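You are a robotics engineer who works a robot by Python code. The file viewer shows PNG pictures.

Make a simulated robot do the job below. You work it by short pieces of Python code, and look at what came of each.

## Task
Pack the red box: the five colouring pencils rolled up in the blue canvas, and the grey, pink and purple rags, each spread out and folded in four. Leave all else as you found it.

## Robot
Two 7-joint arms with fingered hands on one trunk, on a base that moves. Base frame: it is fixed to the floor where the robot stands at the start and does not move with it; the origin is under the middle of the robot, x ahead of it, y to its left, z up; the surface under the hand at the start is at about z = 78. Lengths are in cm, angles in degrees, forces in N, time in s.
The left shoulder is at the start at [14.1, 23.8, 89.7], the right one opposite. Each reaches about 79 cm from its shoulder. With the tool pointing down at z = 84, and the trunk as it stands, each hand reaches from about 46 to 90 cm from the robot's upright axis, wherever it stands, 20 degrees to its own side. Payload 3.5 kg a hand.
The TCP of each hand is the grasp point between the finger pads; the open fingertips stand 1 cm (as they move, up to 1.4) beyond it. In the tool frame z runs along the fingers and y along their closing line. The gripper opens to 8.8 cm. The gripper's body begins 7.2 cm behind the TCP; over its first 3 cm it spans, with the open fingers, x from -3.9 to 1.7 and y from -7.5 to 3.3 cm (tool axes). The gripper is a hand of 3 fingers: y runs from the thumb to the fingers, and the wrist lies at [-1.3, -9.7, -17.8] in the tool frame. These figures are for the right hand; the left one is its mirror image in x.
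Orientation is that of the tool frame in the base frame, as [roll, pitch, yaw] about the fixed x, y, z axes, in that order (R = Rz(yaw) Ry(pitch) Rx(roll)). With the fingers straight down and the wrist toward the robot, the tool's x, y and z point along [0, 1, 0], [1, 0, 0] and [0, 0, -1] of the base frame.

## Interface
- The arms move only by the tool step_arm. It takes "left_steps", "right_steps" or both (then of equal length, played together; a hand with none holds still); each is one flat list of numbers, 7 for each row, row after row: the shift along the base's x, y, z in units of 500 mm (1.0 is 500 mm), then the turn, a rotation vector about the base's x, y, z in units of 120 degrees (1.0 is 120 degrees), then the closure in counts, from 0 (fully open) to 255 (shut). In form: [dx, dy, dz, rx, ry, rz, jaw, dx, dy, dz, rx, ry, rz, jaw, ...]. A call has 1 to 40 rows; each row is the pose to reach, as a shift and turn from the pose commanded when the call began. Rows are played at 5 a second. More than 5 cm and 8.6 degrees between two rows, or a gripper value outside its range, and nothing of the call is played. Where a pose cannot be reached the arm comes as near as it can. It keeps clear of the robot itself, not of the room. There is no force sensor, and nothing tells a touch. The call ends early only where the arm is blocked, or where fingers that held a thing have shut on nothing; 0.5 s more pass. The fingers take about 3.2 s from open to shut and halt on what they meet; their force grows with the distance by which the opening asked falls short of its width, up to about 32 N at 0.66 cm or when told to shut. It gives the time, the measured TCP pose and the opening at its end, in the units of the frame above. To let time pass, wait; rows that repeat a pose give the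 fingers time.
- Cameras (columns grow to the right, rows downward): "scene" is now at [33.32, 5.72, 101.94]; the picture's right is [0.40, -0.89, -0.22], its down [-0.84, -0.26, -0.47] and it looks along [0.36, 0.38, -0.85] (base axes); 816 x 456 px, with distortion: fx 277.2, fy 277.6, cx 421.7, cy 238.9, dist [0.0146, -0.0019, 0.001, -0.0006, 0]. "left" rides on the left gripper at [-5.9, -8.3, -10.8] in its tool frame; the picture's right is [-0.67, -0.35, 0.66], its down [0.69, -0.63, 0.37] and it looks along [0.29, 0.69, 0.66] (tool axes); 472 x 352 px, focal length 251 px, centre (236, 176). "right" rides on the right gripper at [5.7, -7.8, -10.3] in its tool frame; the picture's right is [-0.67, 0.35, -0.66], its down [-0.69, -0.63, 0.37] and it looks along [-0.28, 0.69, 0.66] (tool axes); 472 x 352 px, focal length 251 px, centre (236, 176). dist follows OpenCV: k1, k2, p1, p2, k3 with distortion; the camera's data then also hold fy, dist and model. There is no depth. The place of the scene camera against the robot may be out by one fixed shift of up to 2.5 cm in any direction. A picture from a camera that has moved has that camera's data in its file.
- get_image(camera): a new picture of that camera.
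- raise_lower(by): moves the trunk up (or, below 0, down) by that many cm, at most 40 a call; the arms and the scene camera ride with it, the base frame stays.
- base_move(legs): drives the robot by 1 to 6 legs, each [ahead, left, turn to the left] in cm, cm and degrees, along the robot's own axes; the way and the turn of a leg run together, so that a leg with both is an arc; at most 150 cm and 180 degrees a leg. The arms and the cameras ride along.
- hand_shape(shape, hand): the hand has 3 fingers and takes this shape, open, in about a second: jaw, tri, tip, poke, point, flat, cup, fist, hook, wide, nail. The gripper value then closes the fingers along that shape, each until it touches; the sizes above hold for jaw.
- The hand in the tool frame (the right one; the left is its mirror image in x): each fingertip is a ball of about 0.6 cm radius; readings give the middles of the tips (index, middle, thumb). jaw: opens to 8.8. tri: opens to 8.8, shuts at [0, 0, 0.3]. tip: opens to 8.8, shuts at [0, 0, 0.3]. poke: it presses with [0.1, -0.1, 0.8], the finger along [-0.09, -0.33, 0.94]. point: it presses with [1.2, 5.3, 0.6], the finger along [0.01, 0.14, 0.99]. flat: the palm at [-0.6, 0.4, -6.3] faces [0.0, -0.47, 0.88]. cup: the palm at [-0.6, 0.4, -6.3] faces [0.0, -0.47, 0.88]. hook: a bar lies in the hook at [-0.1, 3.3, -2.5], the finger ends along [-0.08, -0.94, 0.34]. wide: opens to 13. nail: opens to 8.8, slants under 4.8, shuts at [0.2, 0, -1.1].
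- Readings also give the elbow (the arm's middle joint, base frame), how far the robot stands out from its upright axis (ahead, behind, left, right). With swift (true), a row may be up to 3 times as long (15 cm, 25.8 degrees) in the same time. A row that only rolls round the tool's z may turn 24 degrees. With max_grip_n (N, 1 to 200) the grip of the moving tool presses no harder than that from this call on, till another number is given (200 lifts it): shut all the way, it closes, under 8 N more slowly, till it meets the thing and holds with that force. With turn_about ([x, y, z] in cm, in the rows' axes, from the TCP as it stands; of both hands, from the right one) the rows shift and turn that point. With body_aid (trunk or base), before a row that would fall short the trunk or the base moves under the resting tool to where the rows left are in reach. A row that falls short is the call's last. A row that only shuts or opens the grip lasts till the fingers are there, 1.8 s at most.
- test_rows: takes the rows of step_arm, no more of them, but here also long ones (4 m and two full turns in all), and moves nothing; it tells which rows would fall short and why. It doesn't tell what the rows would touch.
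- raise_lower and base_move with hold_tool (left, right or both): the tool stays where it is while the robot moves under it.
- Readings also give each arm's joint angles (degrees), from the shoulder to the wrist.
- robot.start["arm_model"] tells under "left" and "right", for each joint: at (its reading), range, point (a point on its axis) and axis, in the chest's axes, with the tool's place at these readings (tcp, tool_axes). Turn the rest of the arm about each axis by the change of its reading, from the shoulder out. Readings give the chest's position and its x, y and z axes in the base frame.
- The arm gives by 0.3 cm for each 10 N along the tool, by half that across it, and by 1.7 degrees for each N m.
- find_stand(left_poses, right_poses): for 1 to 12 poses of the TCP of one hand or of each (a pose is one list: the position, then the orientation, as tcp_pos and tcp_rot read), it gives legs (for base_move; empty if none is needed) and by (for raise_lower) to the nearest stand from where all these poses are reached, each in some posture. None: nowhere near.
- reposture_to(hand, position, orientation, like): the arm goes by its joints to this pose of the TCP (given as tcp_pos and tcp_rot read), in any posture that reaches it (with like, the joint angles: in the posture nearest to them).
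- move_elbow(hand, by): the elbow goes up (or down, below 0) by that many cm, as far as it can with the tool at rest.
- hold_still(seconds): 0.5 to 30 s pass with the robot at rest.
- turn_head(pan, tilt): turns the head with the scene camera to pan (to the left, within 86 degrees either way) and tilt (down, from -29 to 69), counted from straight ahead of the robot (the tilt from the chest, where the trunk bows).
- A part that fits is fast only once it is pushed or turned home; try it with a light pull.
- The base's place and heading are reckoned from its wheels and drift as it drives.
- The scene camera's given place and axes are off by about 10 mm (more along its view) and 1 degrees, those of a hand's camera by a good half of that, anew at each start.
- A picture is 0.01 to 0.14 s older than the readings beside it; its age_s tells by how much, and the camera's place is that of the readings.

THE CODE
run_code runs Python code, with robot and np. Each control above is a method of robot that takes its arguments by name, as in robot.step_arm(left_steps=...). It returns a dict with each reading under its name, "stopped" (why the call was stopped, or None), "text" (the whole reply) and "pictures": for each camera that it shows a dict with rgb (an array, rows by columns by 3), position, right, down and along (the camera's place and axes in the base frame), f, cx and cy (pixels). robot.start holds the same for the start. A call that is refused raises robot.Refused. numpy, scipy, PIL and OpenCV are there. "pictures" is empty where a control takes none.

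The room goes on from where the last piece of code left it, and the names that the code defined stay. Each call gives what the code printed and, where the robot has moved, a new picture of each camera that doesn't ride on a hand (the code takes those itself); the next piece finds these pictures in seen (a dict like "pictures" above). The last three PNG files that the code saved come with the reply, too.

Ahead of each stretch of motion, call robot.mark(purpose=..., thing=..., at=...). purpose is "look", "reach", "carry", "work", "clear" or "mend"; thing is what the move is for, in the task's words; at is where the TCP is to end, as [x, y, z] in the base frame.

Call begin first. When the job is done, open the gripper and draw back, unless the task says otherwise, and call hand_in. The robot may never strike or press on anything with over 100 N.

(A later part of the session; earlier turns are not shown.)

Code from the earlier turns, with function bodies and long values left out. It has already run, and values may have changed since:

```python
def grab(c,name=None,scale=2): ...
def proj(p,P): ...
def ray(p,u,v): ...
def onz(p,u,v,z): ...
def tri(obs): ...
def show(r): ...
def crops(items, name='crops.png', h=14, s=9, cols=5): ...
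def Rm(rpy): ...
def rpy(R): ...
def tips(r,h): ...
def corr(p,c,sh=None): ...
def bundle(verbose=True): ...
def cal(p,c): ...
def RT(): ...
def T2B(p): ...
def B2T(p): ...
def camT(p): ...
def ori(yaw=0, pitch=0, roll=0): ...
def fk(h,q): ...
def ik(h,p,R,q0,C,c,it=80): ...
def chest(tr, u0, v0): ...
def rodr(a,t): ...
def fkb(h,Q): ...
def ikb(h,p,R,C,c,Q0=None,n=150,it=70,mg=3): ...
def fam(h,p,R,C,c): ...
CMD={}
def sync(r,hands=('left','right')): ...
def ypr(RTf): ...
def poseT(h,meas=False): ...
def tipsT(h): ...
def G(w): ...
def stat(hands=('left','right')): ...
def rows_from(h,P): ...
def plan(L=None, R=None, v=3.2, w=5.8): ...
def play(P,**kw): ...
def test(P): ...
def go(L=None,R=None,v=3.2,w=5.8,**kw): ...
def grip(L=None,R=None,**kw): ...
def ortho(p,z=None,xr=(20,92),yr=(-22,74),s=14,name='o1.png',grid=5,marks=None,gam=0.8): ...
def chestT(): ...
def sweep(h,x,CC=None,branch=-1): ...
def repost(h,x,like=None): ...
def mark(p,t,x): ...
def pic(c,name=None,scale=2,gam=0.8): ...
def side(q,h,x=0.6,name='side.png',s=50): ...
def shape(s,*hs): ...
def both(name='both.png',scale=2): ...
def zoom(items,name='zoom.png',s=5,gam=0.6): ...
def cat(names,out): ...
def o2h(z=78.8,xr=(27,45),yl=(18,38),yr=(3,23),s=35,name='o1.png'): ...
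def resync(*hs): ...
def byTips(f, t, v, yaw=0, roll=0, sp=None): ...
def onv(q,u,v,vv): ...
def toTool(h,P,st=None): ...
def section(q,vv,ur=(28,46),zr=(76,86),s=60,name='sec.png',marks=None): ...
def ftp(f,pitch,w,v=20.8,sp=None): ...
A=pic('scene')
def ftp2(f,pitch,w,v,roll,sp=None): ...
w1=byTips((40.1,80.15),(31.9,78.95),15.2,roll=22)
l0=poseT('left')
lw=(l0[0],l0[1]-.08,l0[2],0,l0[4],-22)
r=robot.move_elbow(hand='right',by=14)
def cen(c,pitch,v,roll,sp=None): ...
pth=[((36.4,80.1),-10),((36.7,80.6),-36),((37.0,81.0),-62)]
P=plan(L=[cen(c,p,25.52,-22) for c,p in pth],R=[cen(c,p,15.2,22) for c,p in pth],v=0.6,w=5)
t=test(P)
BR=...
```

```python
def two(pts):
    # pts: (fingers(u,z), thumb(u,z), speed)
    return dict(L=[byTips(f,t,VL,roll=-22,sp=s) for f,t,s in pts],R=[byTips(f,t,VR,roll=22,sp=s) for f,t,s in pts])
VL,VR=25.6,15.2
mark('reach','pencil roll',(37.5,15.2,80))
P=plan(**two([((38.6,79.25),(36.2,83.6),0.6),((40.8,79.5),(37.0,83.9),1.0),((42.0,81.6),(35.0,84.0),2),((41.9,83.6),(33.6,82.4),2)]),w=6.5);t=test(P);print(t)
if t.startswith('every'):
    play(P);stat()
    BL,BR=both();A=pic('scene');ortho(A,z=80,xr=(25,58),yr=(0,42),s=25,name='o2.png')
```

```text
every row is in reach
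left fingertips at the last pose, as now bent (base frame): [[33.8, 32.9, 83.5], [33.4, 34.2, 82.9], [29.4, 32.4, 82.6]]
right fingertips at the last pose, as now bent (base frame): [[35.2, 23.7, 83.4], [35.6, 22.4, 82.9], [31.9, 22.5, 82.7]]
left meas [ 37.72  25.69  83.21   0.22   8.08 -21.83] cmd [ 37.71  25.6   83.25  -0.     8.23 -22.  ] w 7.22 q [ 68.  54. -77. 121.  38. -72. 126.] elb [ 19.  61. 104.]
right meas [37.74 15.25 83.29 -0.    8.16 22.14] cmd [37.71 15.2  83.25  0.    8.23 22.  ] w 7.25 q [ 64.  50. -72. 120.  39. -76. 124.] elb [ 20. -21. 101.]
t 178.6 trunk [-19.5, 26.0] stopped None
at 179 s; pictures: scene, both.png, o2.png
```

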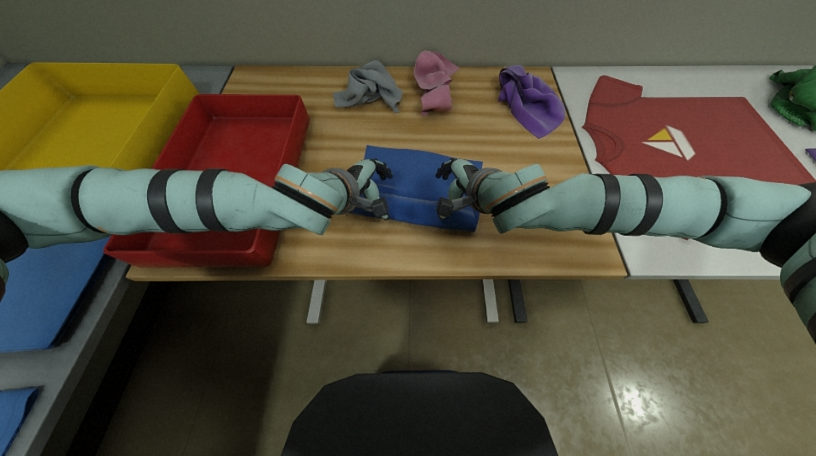

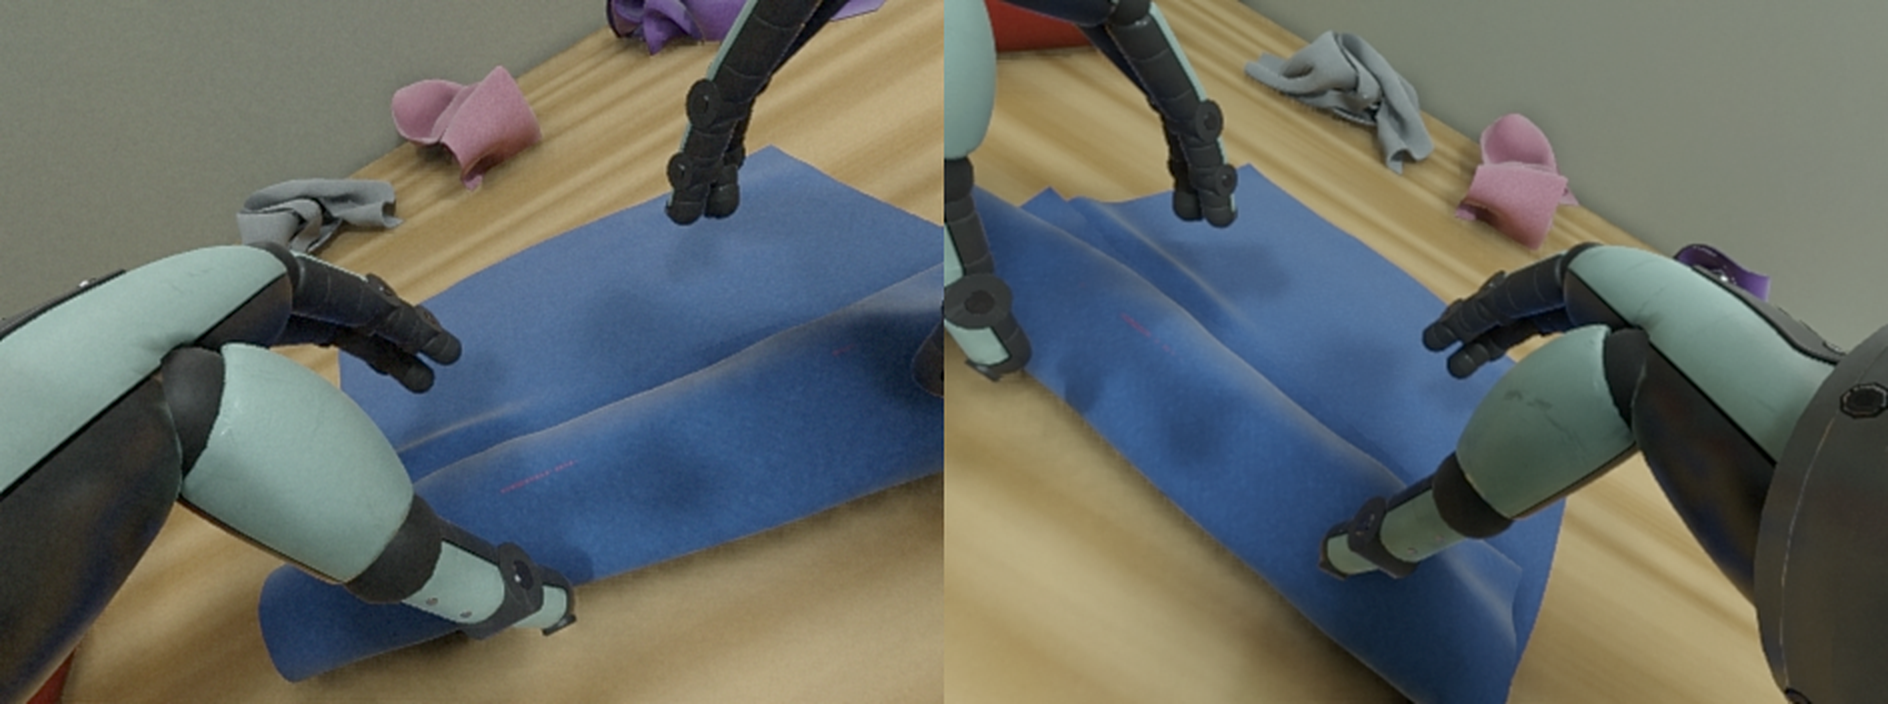

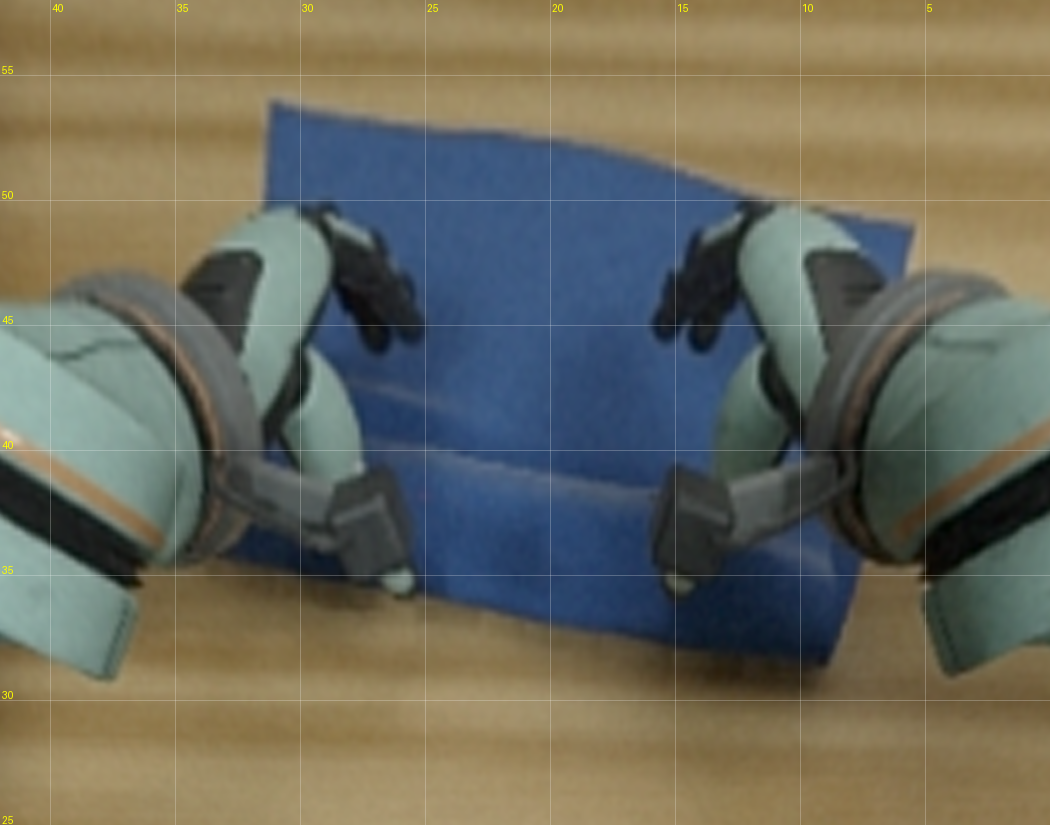

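```python
RF=dict(u=36.35,v=20.5,psi=-10.0)
def rw(h,f,t,b,sp=None,roll=22):
    # finger / thumb tip centres (a,z) in the roll's frame -> waypoint
    ro=roll if h=='right' else -roll
    x=list(byTips(f,t,0,roll=ro,sp=sp));a=x[0];c,s=np.cos(np.radians(RF['psi'])),np.sin(np.radians(RF['psi']))
    x[0]=RF['u']+a*c-b*s;x[1]=RF['v']+a*s+b*c;x[3]=RF['psi'];return tuple(x)
def rc(h,c,pitch,w,b,sp=None,keep=False,roll=22):
    L=(w+1.2)/2;a=np.radians(pitch);d=np.array([np.cos(a),np.sin(a)])*L
    x=list(rw(h,np.array(c)+d,np.array(c)-d,b,sp,roll))
    if keep:x[6]=None
    return tuple(x)
def tipsR(h):
    T=tipsT(h);c,s=np.cos(np.radians(RF['psi'])),np.sin(np.radians(RF['psi']));d=T[:,:2]-[RF['u'],RF['v']]
    return np.round(np.c_[d[:,0]*c+d[:,1]*s,-d[:,0]*s+d[:,1]*c,T[:,2]],2)
BRr,BLl=-1.8,3.8
mark('work','pencil roll',(37,18.5,81))
P=plan(R=[rw('right',(4.2,83.2),(-4.2,82.3),-2.6),rw('right',(4.2,79.9),(-4.2,79.0),BRr,1.3)],L=[rc('left',(0.5,84),16,6,11),rc('left',(0.5,84.5),22,5.6,12)]);t=test(P);print(t)
if t.startswith('every'):
    play(P,max_grip_n=4)
    go(R=[rw('right',(2.6,79.85),(-1.5,79.4),BRr)],v=0.5);stat();print(tipsR('right'))
    BL,BR=both()
```

```text
every row is in reach
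left fingertips at the last pose, as now bent (base frame): [[35.2, 39.3, 86.2], [35.3, 40.6, 85.7], [27.4, 39.5, 82.9]]
right fingertips at the last pose, as now bent (base frame): [[35.5, 26.6, 80.1], [35.6, 25.2, 79.5], [27.0, 25.8, 79.0]]
left meas [ 38.81  32.37  84.77 -10.    21.88 -21.85] cmd [ 38.83  32.25  84.73 -10.    22.   -22.  ] w 5.58 q [ 58.  68. -72. 124.  13. -46. 115.] elb [ 13.  67. 105.]
right meas [36.53 18.65 80.03 -9.77  6.3  22.24] cmd [ 36.55  18.64  79.87 -10.     6.26  22.  ] w 3.67 q [ 62.  38. -73. 115.  39. -92. 138.] elb [ 20. -16.  97.]
t 183.8 trunk [-19.5, 26.0] stopped None
[[ 2.34 -1.22 80.19]
 [ 3.09 -2.48 79.68]
 [-2.23 -1.59 79.61]]
at 184 s; pictures: scene, both.png
```

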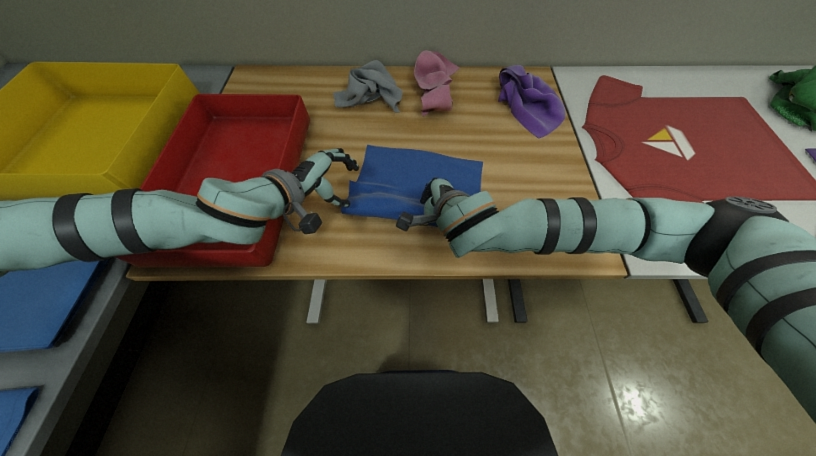

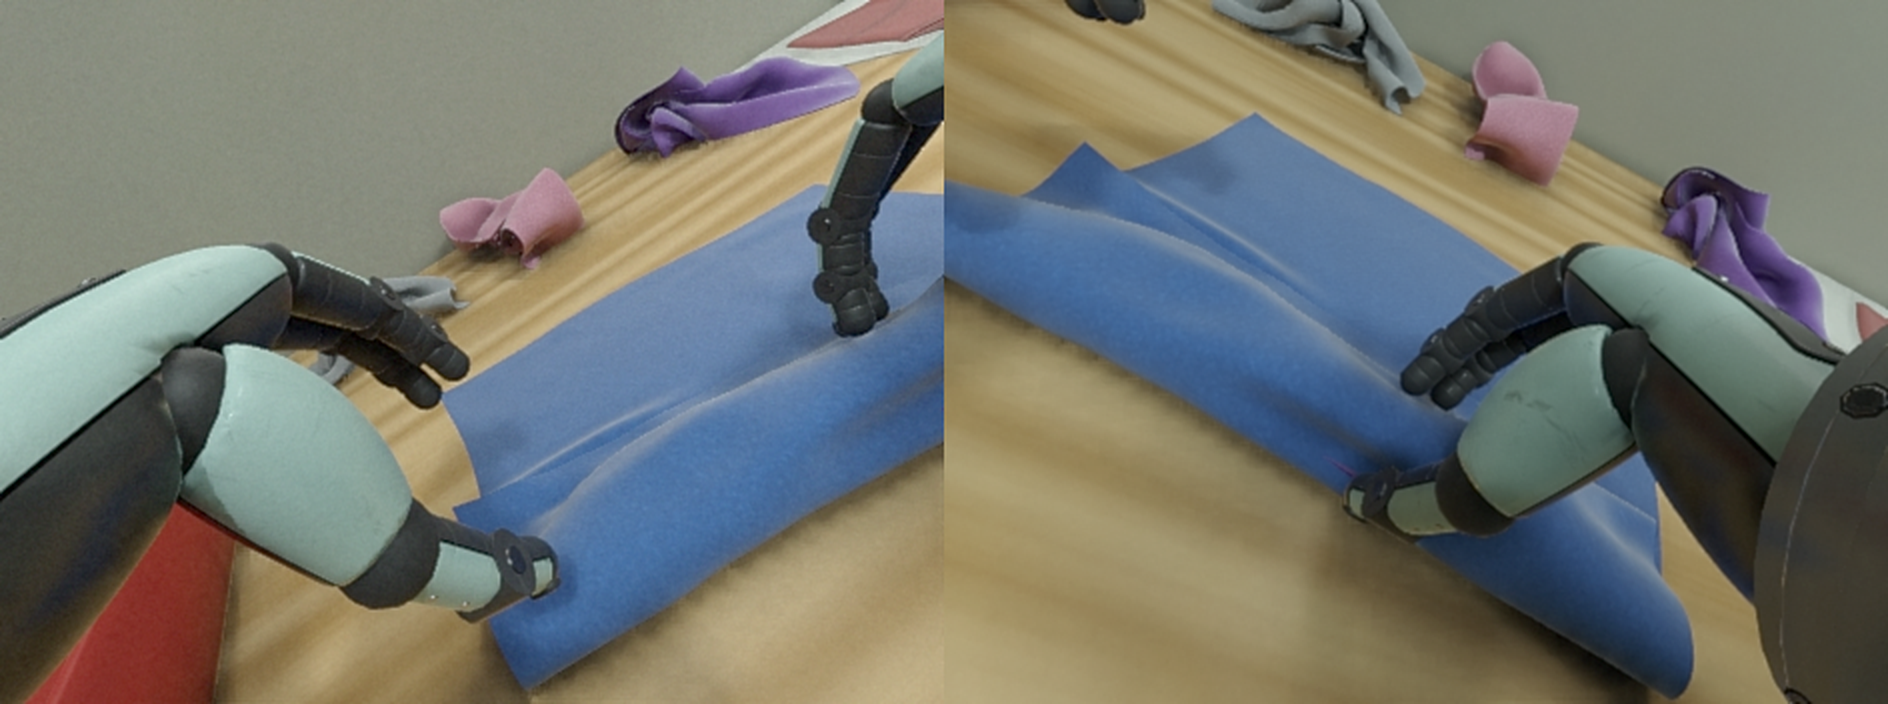

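```python
RO=12
go(R=[rw('right',(4.2,80.1),(-3.6,79.7),BRr,roll=17),rw('right',(4.4,79.1),(-3.9,78.85),BRr,0.7,roll=RO)],v=1.0)
print(tipsR('right'))
go(R=[rw('right',(3.2,79.05),(-2.2,78.9),BRr,roll=RO),rw('right',(2.7,79.4),(-1.4,79.3),BRr,roll=RO)],v=0.4,max_grip_n=6);stat(['right']);print(tipsR('right'))
BL,BR=both()
```

```text
[[ 4.34 -1.24 78.95]
 [ 4.42 -2.61 78.78]
 [-3.9  -1.65 78.78]]
right meas [ 36.75  18.62  79.69 -10.13   1.08  12.1 ] cmd [ 36.67  18.62  79.6  -10.     1.4   12.  ] w 3.55 q [  66.   34.  -72.  110.   55. -102.  136.] elb [ 22. -13.  98.]
t 188.7 trunk [-19.5, 26.0] stopped None
[[ 3.04 -1.21 79.55]
 [ 3.23 -2.64 79.27]
 [-1.3  -1.67 79.46]]
at 189 s; pictures: scene, both.png
```

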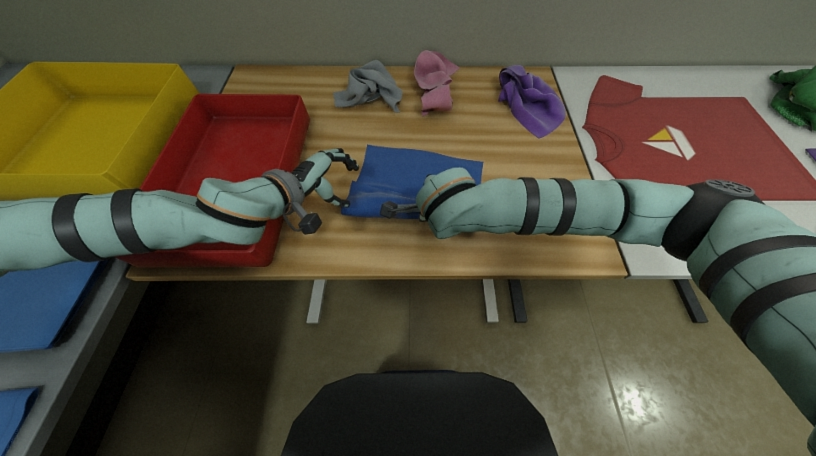

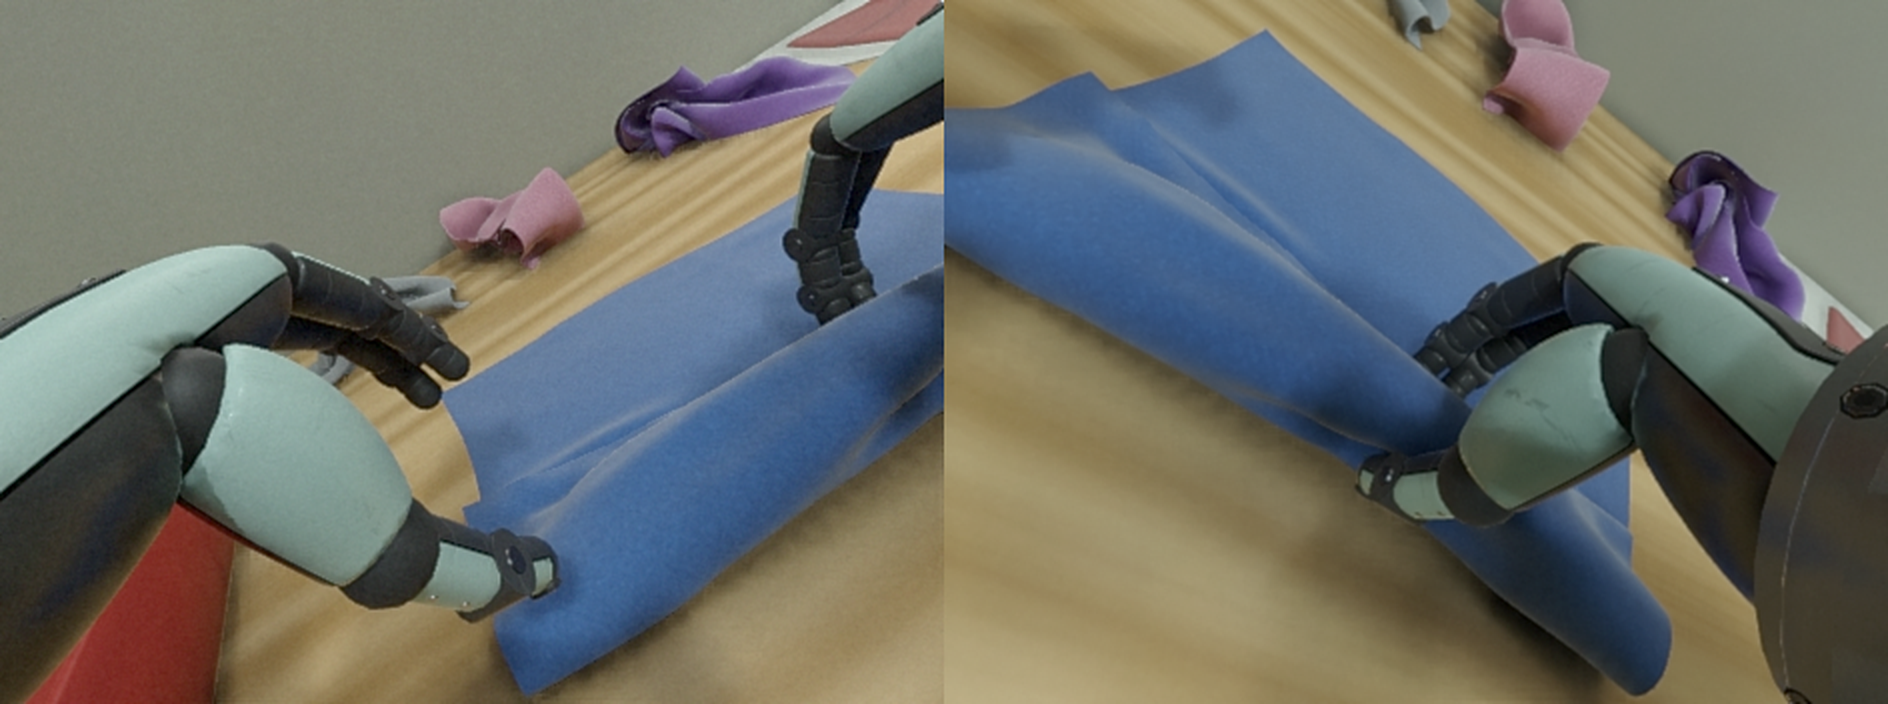

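```python
def stroke(h,b,pts): return [rc(h,c,p,3,b,keep=True,roll=RO) for c,p in pts]
P=plan(R=stroke('right',BRr,[((1.0,80.0),-18),((1.2,80.6),-36),((1.4,81.05),-54)]),v=0.6,w=5);t=test(P);print(t)
if t.startswith('every'):
    play(P);stat(['right']);print(tipsR('right'))
    BL,BR=both();A=pic('scene');ortho(A,z=81,xr=(25,58),yr=(0,42),s=25,name='o2.png')
```

```text
every row is in reach
right fingertips at the last pose, as now bent (base frame): [[34.0, 26.5, 79.3], [34.0, 25.2, 79.0], [31.6, 26.0, 82.7]]
right meas [ 37.68  18.49  81.28  -9.9  -53.97  12.3 ] cmd [ 37.62  18.45  81.2  -10.   -54.    12.  ] w 2.89 q [  76.   28.  -62.   67.  121. -104.  102.] elb [ 25.  -9. 102.]
t 191.9 trunk [-19.5, 26.0] stopped None
[[ 2.69 -1.14 79.53]
 [ 2.48 -2.57 79.39]
 [ 0.26 -1.75 82.87]]
at 192 s; pictures: scene, both.png, o2.png
```

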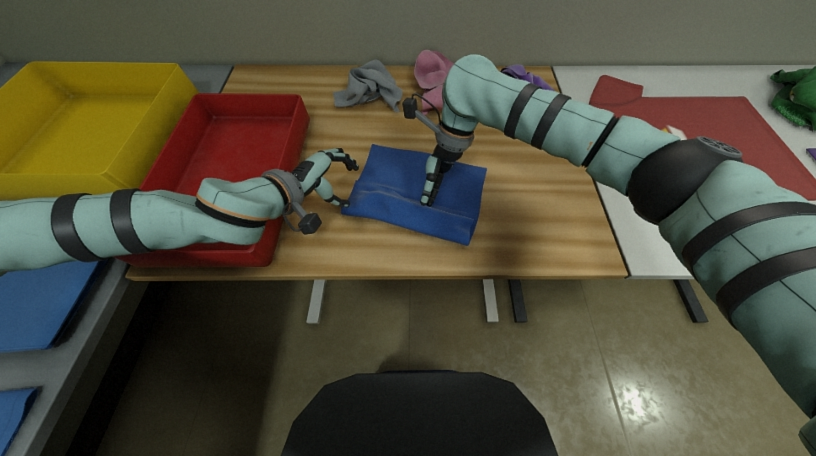

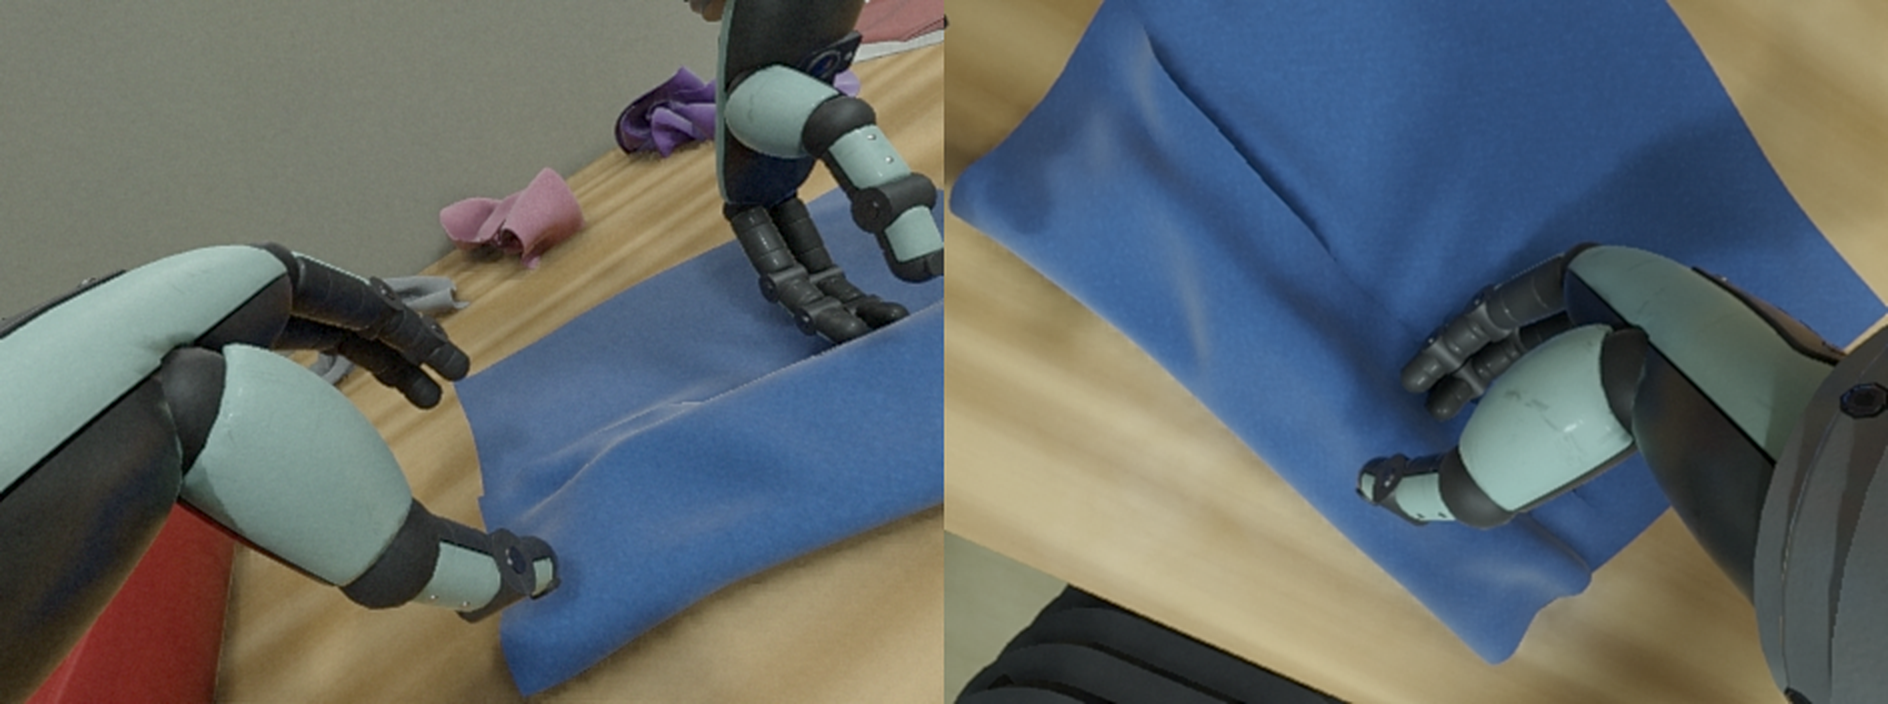

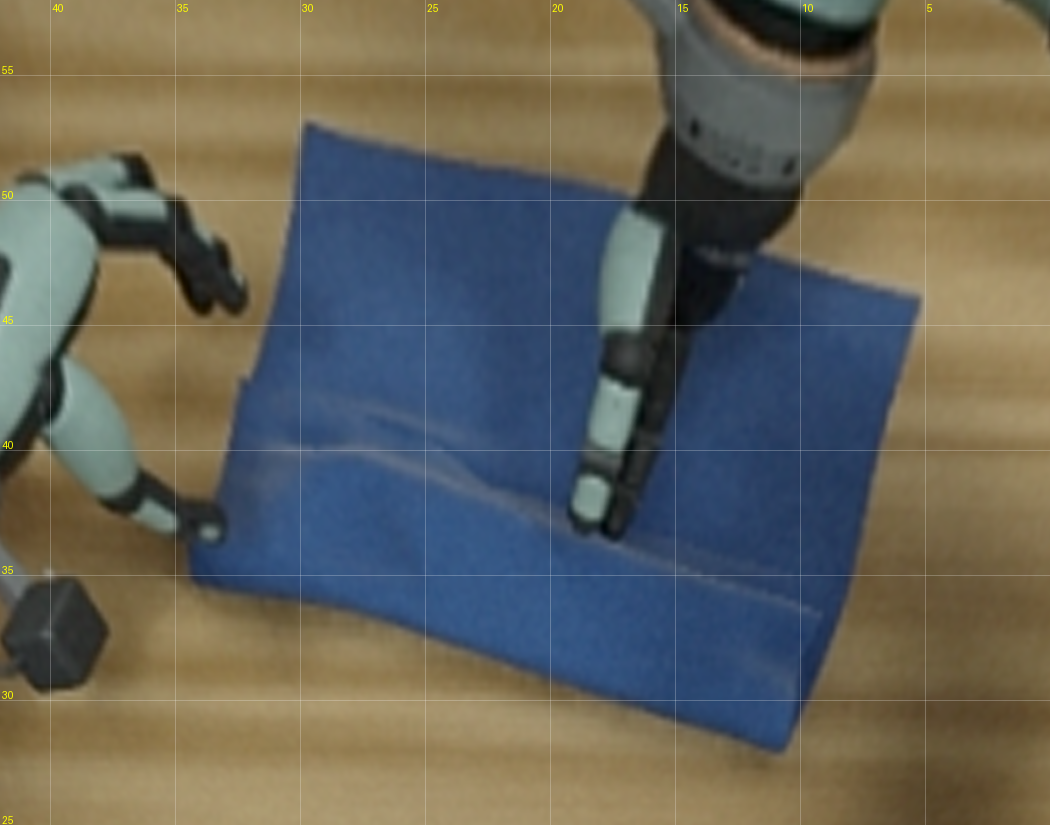

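```python
RF=dict(u=35.8,v=21.6,psi=-17.5);BRr,BLl=-2.6,2.8
mark('mend','pencil roll',(36.8,24.3,79.3))
r0=poseT('right')
P=plan(R=[(r0[0]+1.5,r0[1]-1.5,r0[2]+3,r0[3],-45,12,4),rc('right',(1.0,85),10,5.6,-11,roll=RO),rc('right',(1.0,85),20,5.6,-12,roll=RO)],
       L=[rc('left',(0.5,84.3),14,7,10,roll=18),rw('left',(4.7,83),(-4.5,82.6),BLl+.6,roll=RO),rw('left',(4.7,79.1),(-4.5,78.85),BLl,1.3,roll=RO)]);t=test(P);print(t)
if t.startswith('every'):
    play(P);stat();print(tipsR('left'))
    BL,BR=both();A=pic('scene');ortho(A,z=79.3,xr=(25,58),yr=(0,42),s=25,name='o2.png')
```

```text
every row is in reach
left fingertips at the last pose, as now bent (base frame): [[34.2, 30.6, 79.1], [34.3, 32.0, 78.8], [27.4, 31.8, 78.9]]
right fingertips at the last pose, as now bent (base frame): [[32.3, 17.0, 85.8], [32.2, 15.6, 85.5], [28.4, 16.8, 84.4]]
left meas [ 36.76  24.3   79.2  -17.59   1.47 -11.8 ] cmd [ 36.73  24.24  79.22 -17.5    1.56 -12.  ] w 8.0 q [ 80.  50. -90. 113.  47. -58. 106.] elb [ 22.  58. 107.]
right meas [ 33.14   9.82  85.3  -17.34  19.97  12.25] cmd [ 33.06   9.88  85.23 -17.5   20.    12.  ] w 5.42 q [  60.   45.  -74.  134.   48. -131.  156.] elb [ 19. -19.  98.]
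t 195.5 trunk [-19.5, 26.0] stopped None
[[ 4.59  2.21 79.18]
 [ 4.72  3.68 78.75]
 [-4.63  2.92 78.86]]
at 196 s; pictures: scene, both.png, o2.png
```

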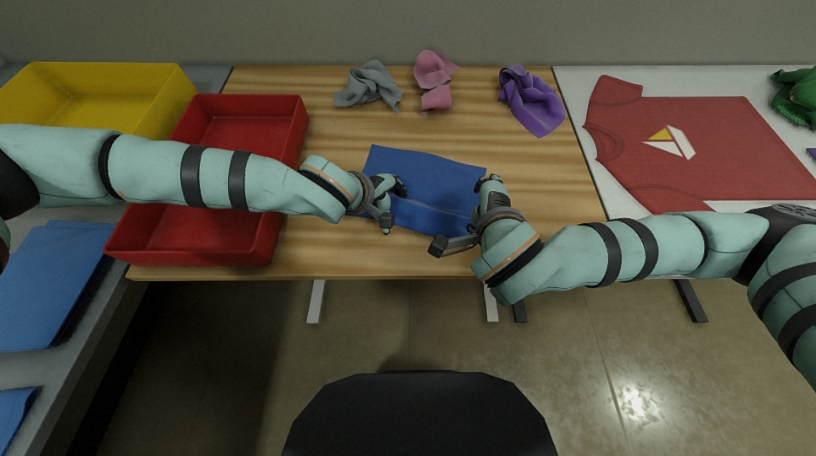

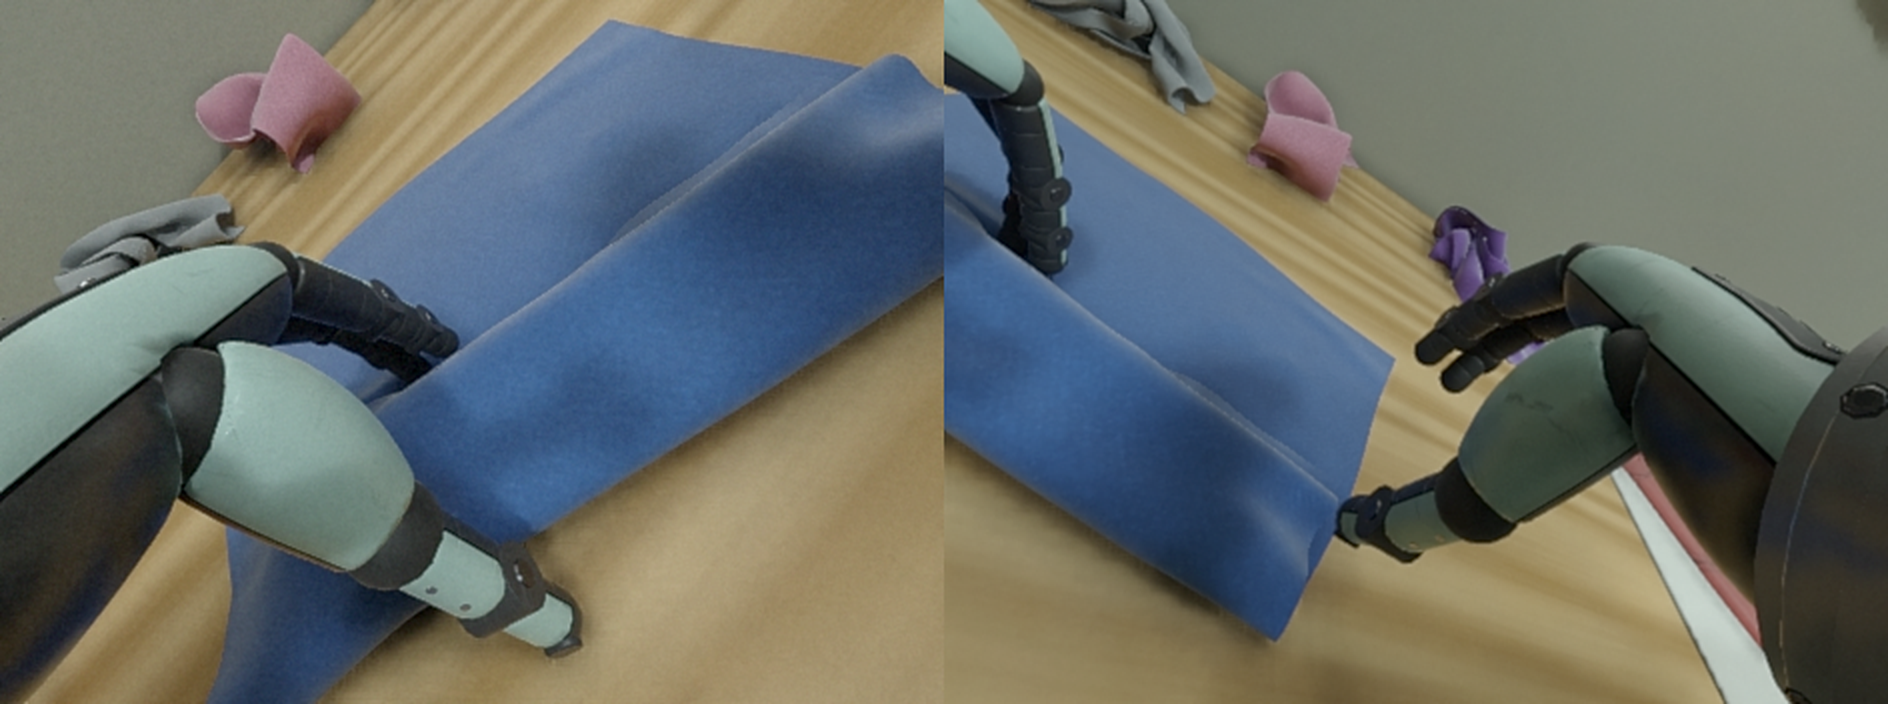

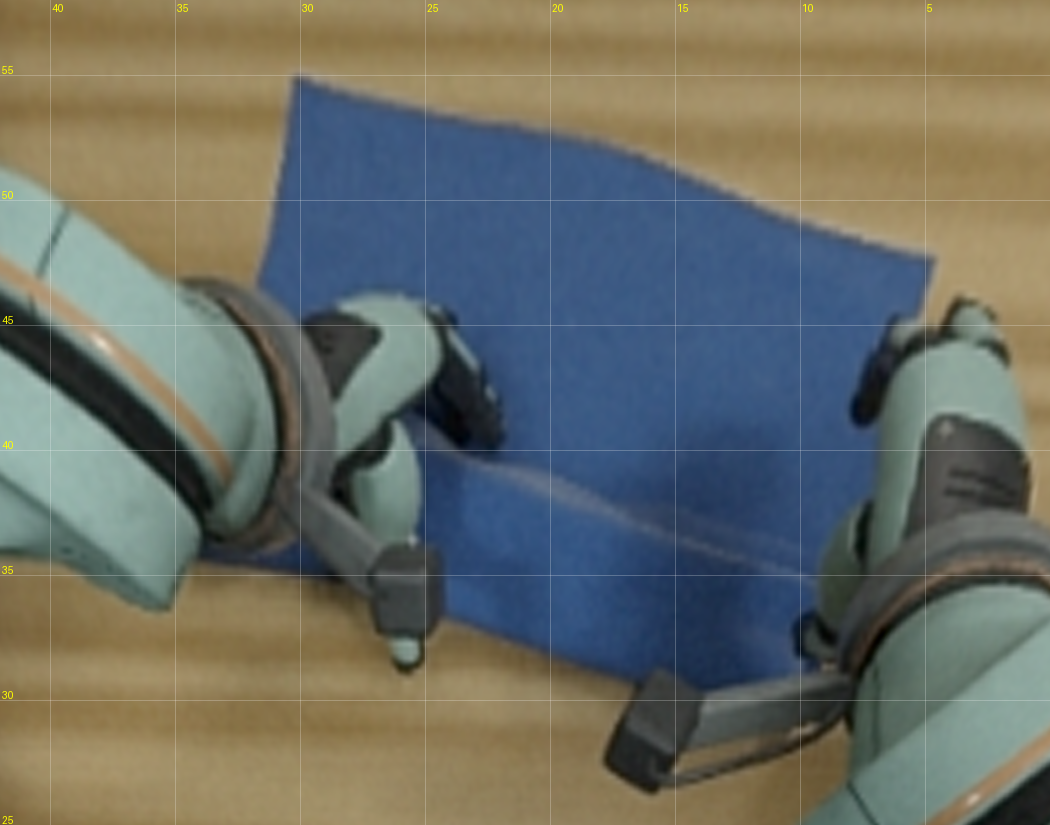

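```python
def hold(h,n=3,g=None,**kw):
    x=np.r_[poseT(h),CMD[h]['g'] if g is None else g];return play({h:np.array([x]*n)},**kw)
go(L=[rw('left',(3.0,79.15),(-2.6,78.95),BLl,roll=RO)],max_grip_n=6)
x=rc('left',(0.3,79.2),2,3,BLl,roll=RO)
go(L=[x[:6]+(0,)]);stat(['left']);print(tipsR('left'))
BL,BR=both()
```

```text
left meas [ 36.98  24.22  79.54 -17.64   1.76 -11.61] cmd [ 36.92  24.18  79.45 -17.5    2.   -12.  ] w 4.41 q [ 80.  50. -90. 113.  47. -58. 107.] elb [ 22.  58. 108.]
t 199.5 trunk [-19.5, 26.0] stopped None
[[ 2.98  2.29 79.41]
 [ 3.23  3.64 79.06]
 [-2.52  2.79 79.12]]
at 200 s; pictures: scene, both.png
```

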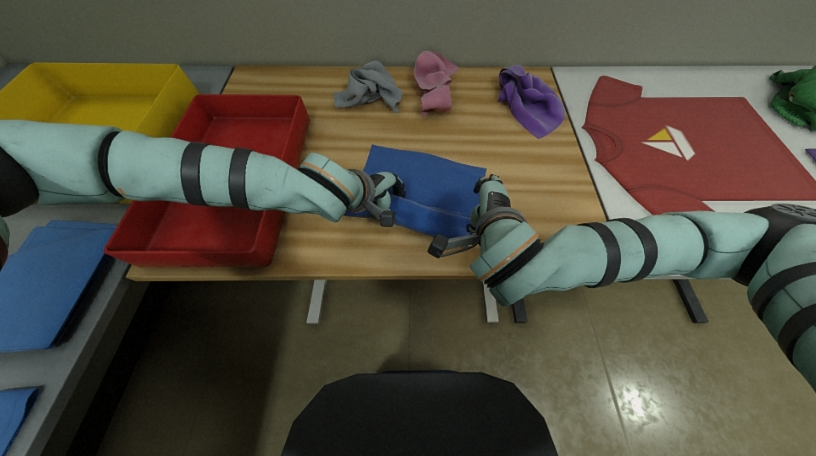

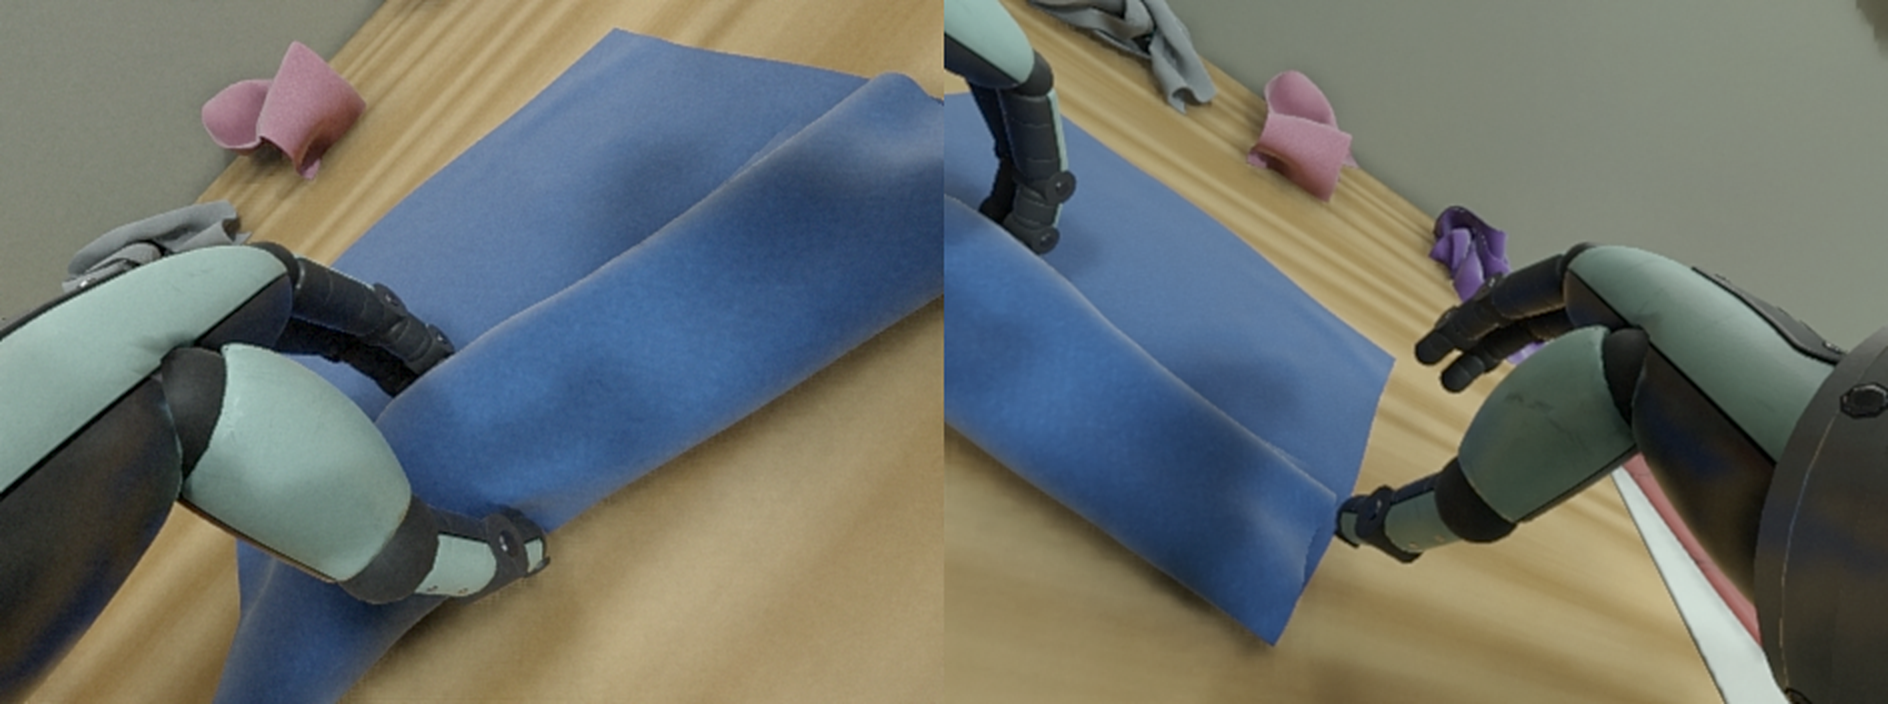

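```python
mark('work','pencil roll',(38,24,81))
def strokeF(h,b,pts,w):
    out=[]
    for f,p in pts:
        a=np.radians(p);c=np.array(f)-np.array([np.cos(a),np.sin(a)])*(w+1.2)/2
        out.append(rc(h,c,p,w,b,keep=True,roll=RO))
    return out
go(L=strokeF('left',BLl,[((3.15,79.05),-8),((3.2,79.05),-20)],4.3),v=0.4,w=3);stat(['left']);print(tipsR('left'))
BL,BR=both()
```

```text
left meas [ 37.37  24.09  80.28 -17.4  -20.29 -11.95] cmd [ 37.31  24.06  80.23 -17.5  -20.   -12.  ] w 2.38 q [ 93.  45. -96.  98.  91. -56.  82.] elb [ 25.  54. 112.]
t 201.6 trunk [-19.5, 26.0] stopped None
[[ 2.08  2.31 79.73]
 [ 2.21  3.68 79.29]
 [-0.51  2.87 80.67]]
at 202 s; pictures: scene, both.png
```

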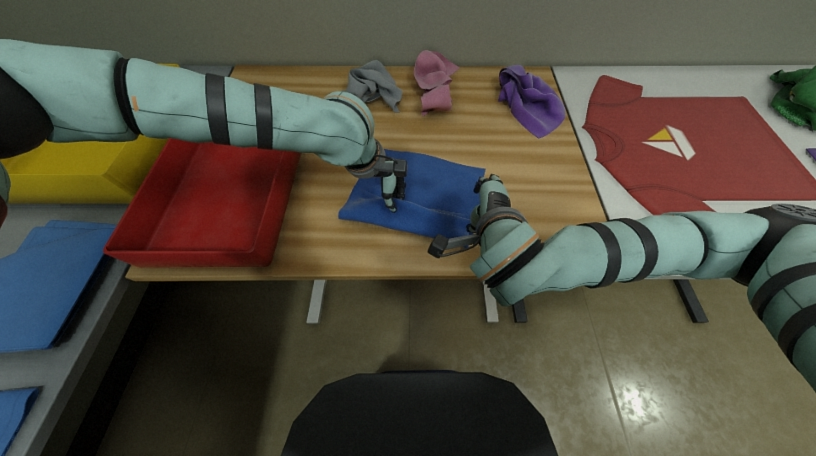

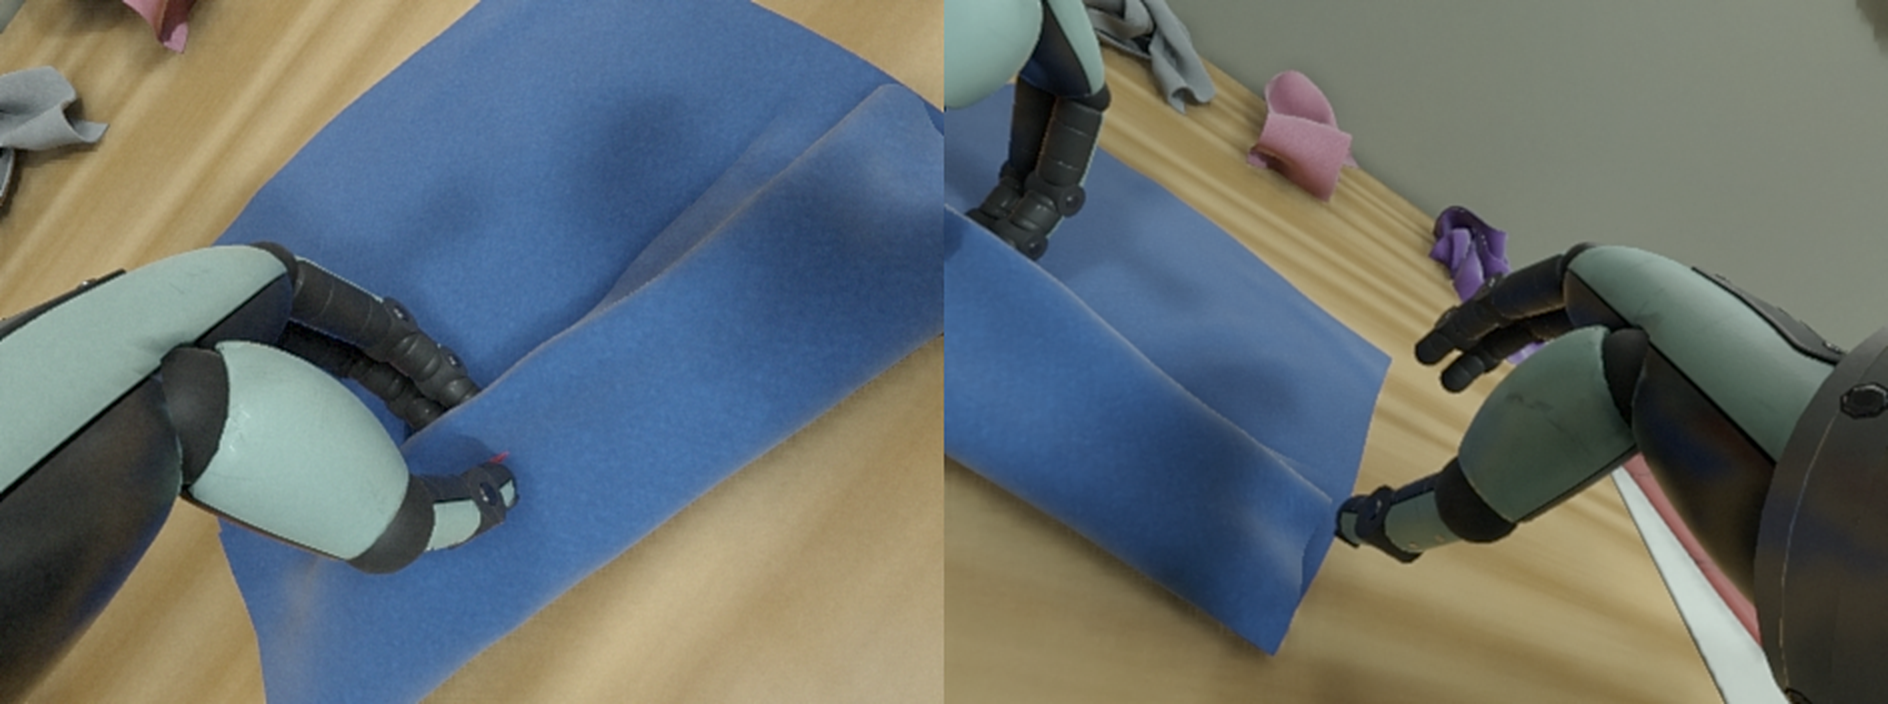

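```python
l0=poseT('left')
mark('reach','far edge of the blue canvas',(49,9,79))
RF['psi']=-16
P=plan(L=[(l0[0],l0[1],l0[2]+0.6,l0[3],-18,-12,3.6,1.0),(l0[0]+2,l0[1]+.5,84,l0[3],-10,-8,3.6),rc('left',(16.0,82),0.8,3.6,10.0,roll=0)],
       R=[rc('right',(2.0,85),19,5.4,-12,roll=RO),rc('right',(6,84.6),12,4.6,-11,roll=8),rc('right',(16.0,82),0.8,3.6,-9.0,roll=0)]);t=test(P);print(t)
if t.startswith('every'):
    play(P);stat()
    BL,BR=both();A=pic('scene');ortho(A,z=78.2,xr=(25,60),yr=(-2,40),s=25,name='o2.png')
    o2h(z=78.15,xr=(42,62),yl=(17,37),yr=(-2,18))
```

```text
every row is in reach
left fingertips at the last pose, as now bent (base frame): [[48.3, 37.0, 82.0], [48.8, 38.4, 82.0], [46.0, 37.7, 82.1]]
right fingertips at the last pose, as now bent (base frame): [[49.3, 18.8, 82.0], [49.2, 17.3, 82.0], [42.5, 18.8, 82.0]]
left meas [ 53.98  26.87  82.26 -15.9    0.4   -0.1 ] cmd [ 53.93  26.8   82.25 -16.     0.8    0.  ] w 3.55 q [ 93.  37. -95.  72.  75. -48.  69.] elb [ 26.  50. 111.]
right meas [ 48.76   8.51  82.32 -15.9    0.6    0.  ] cmd [ 48.7    8.54  82.25 -16.     0.8    0.  ] w 3.59 q [ 74.  39. -67.  90.  65. -97. 114.] elb [ 23. -14. 103.]
t 204.9 trunk [-19.5, 26.0] stopped None
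at 205 s; pictures: scene, both.png, o2.png, o1.png
```

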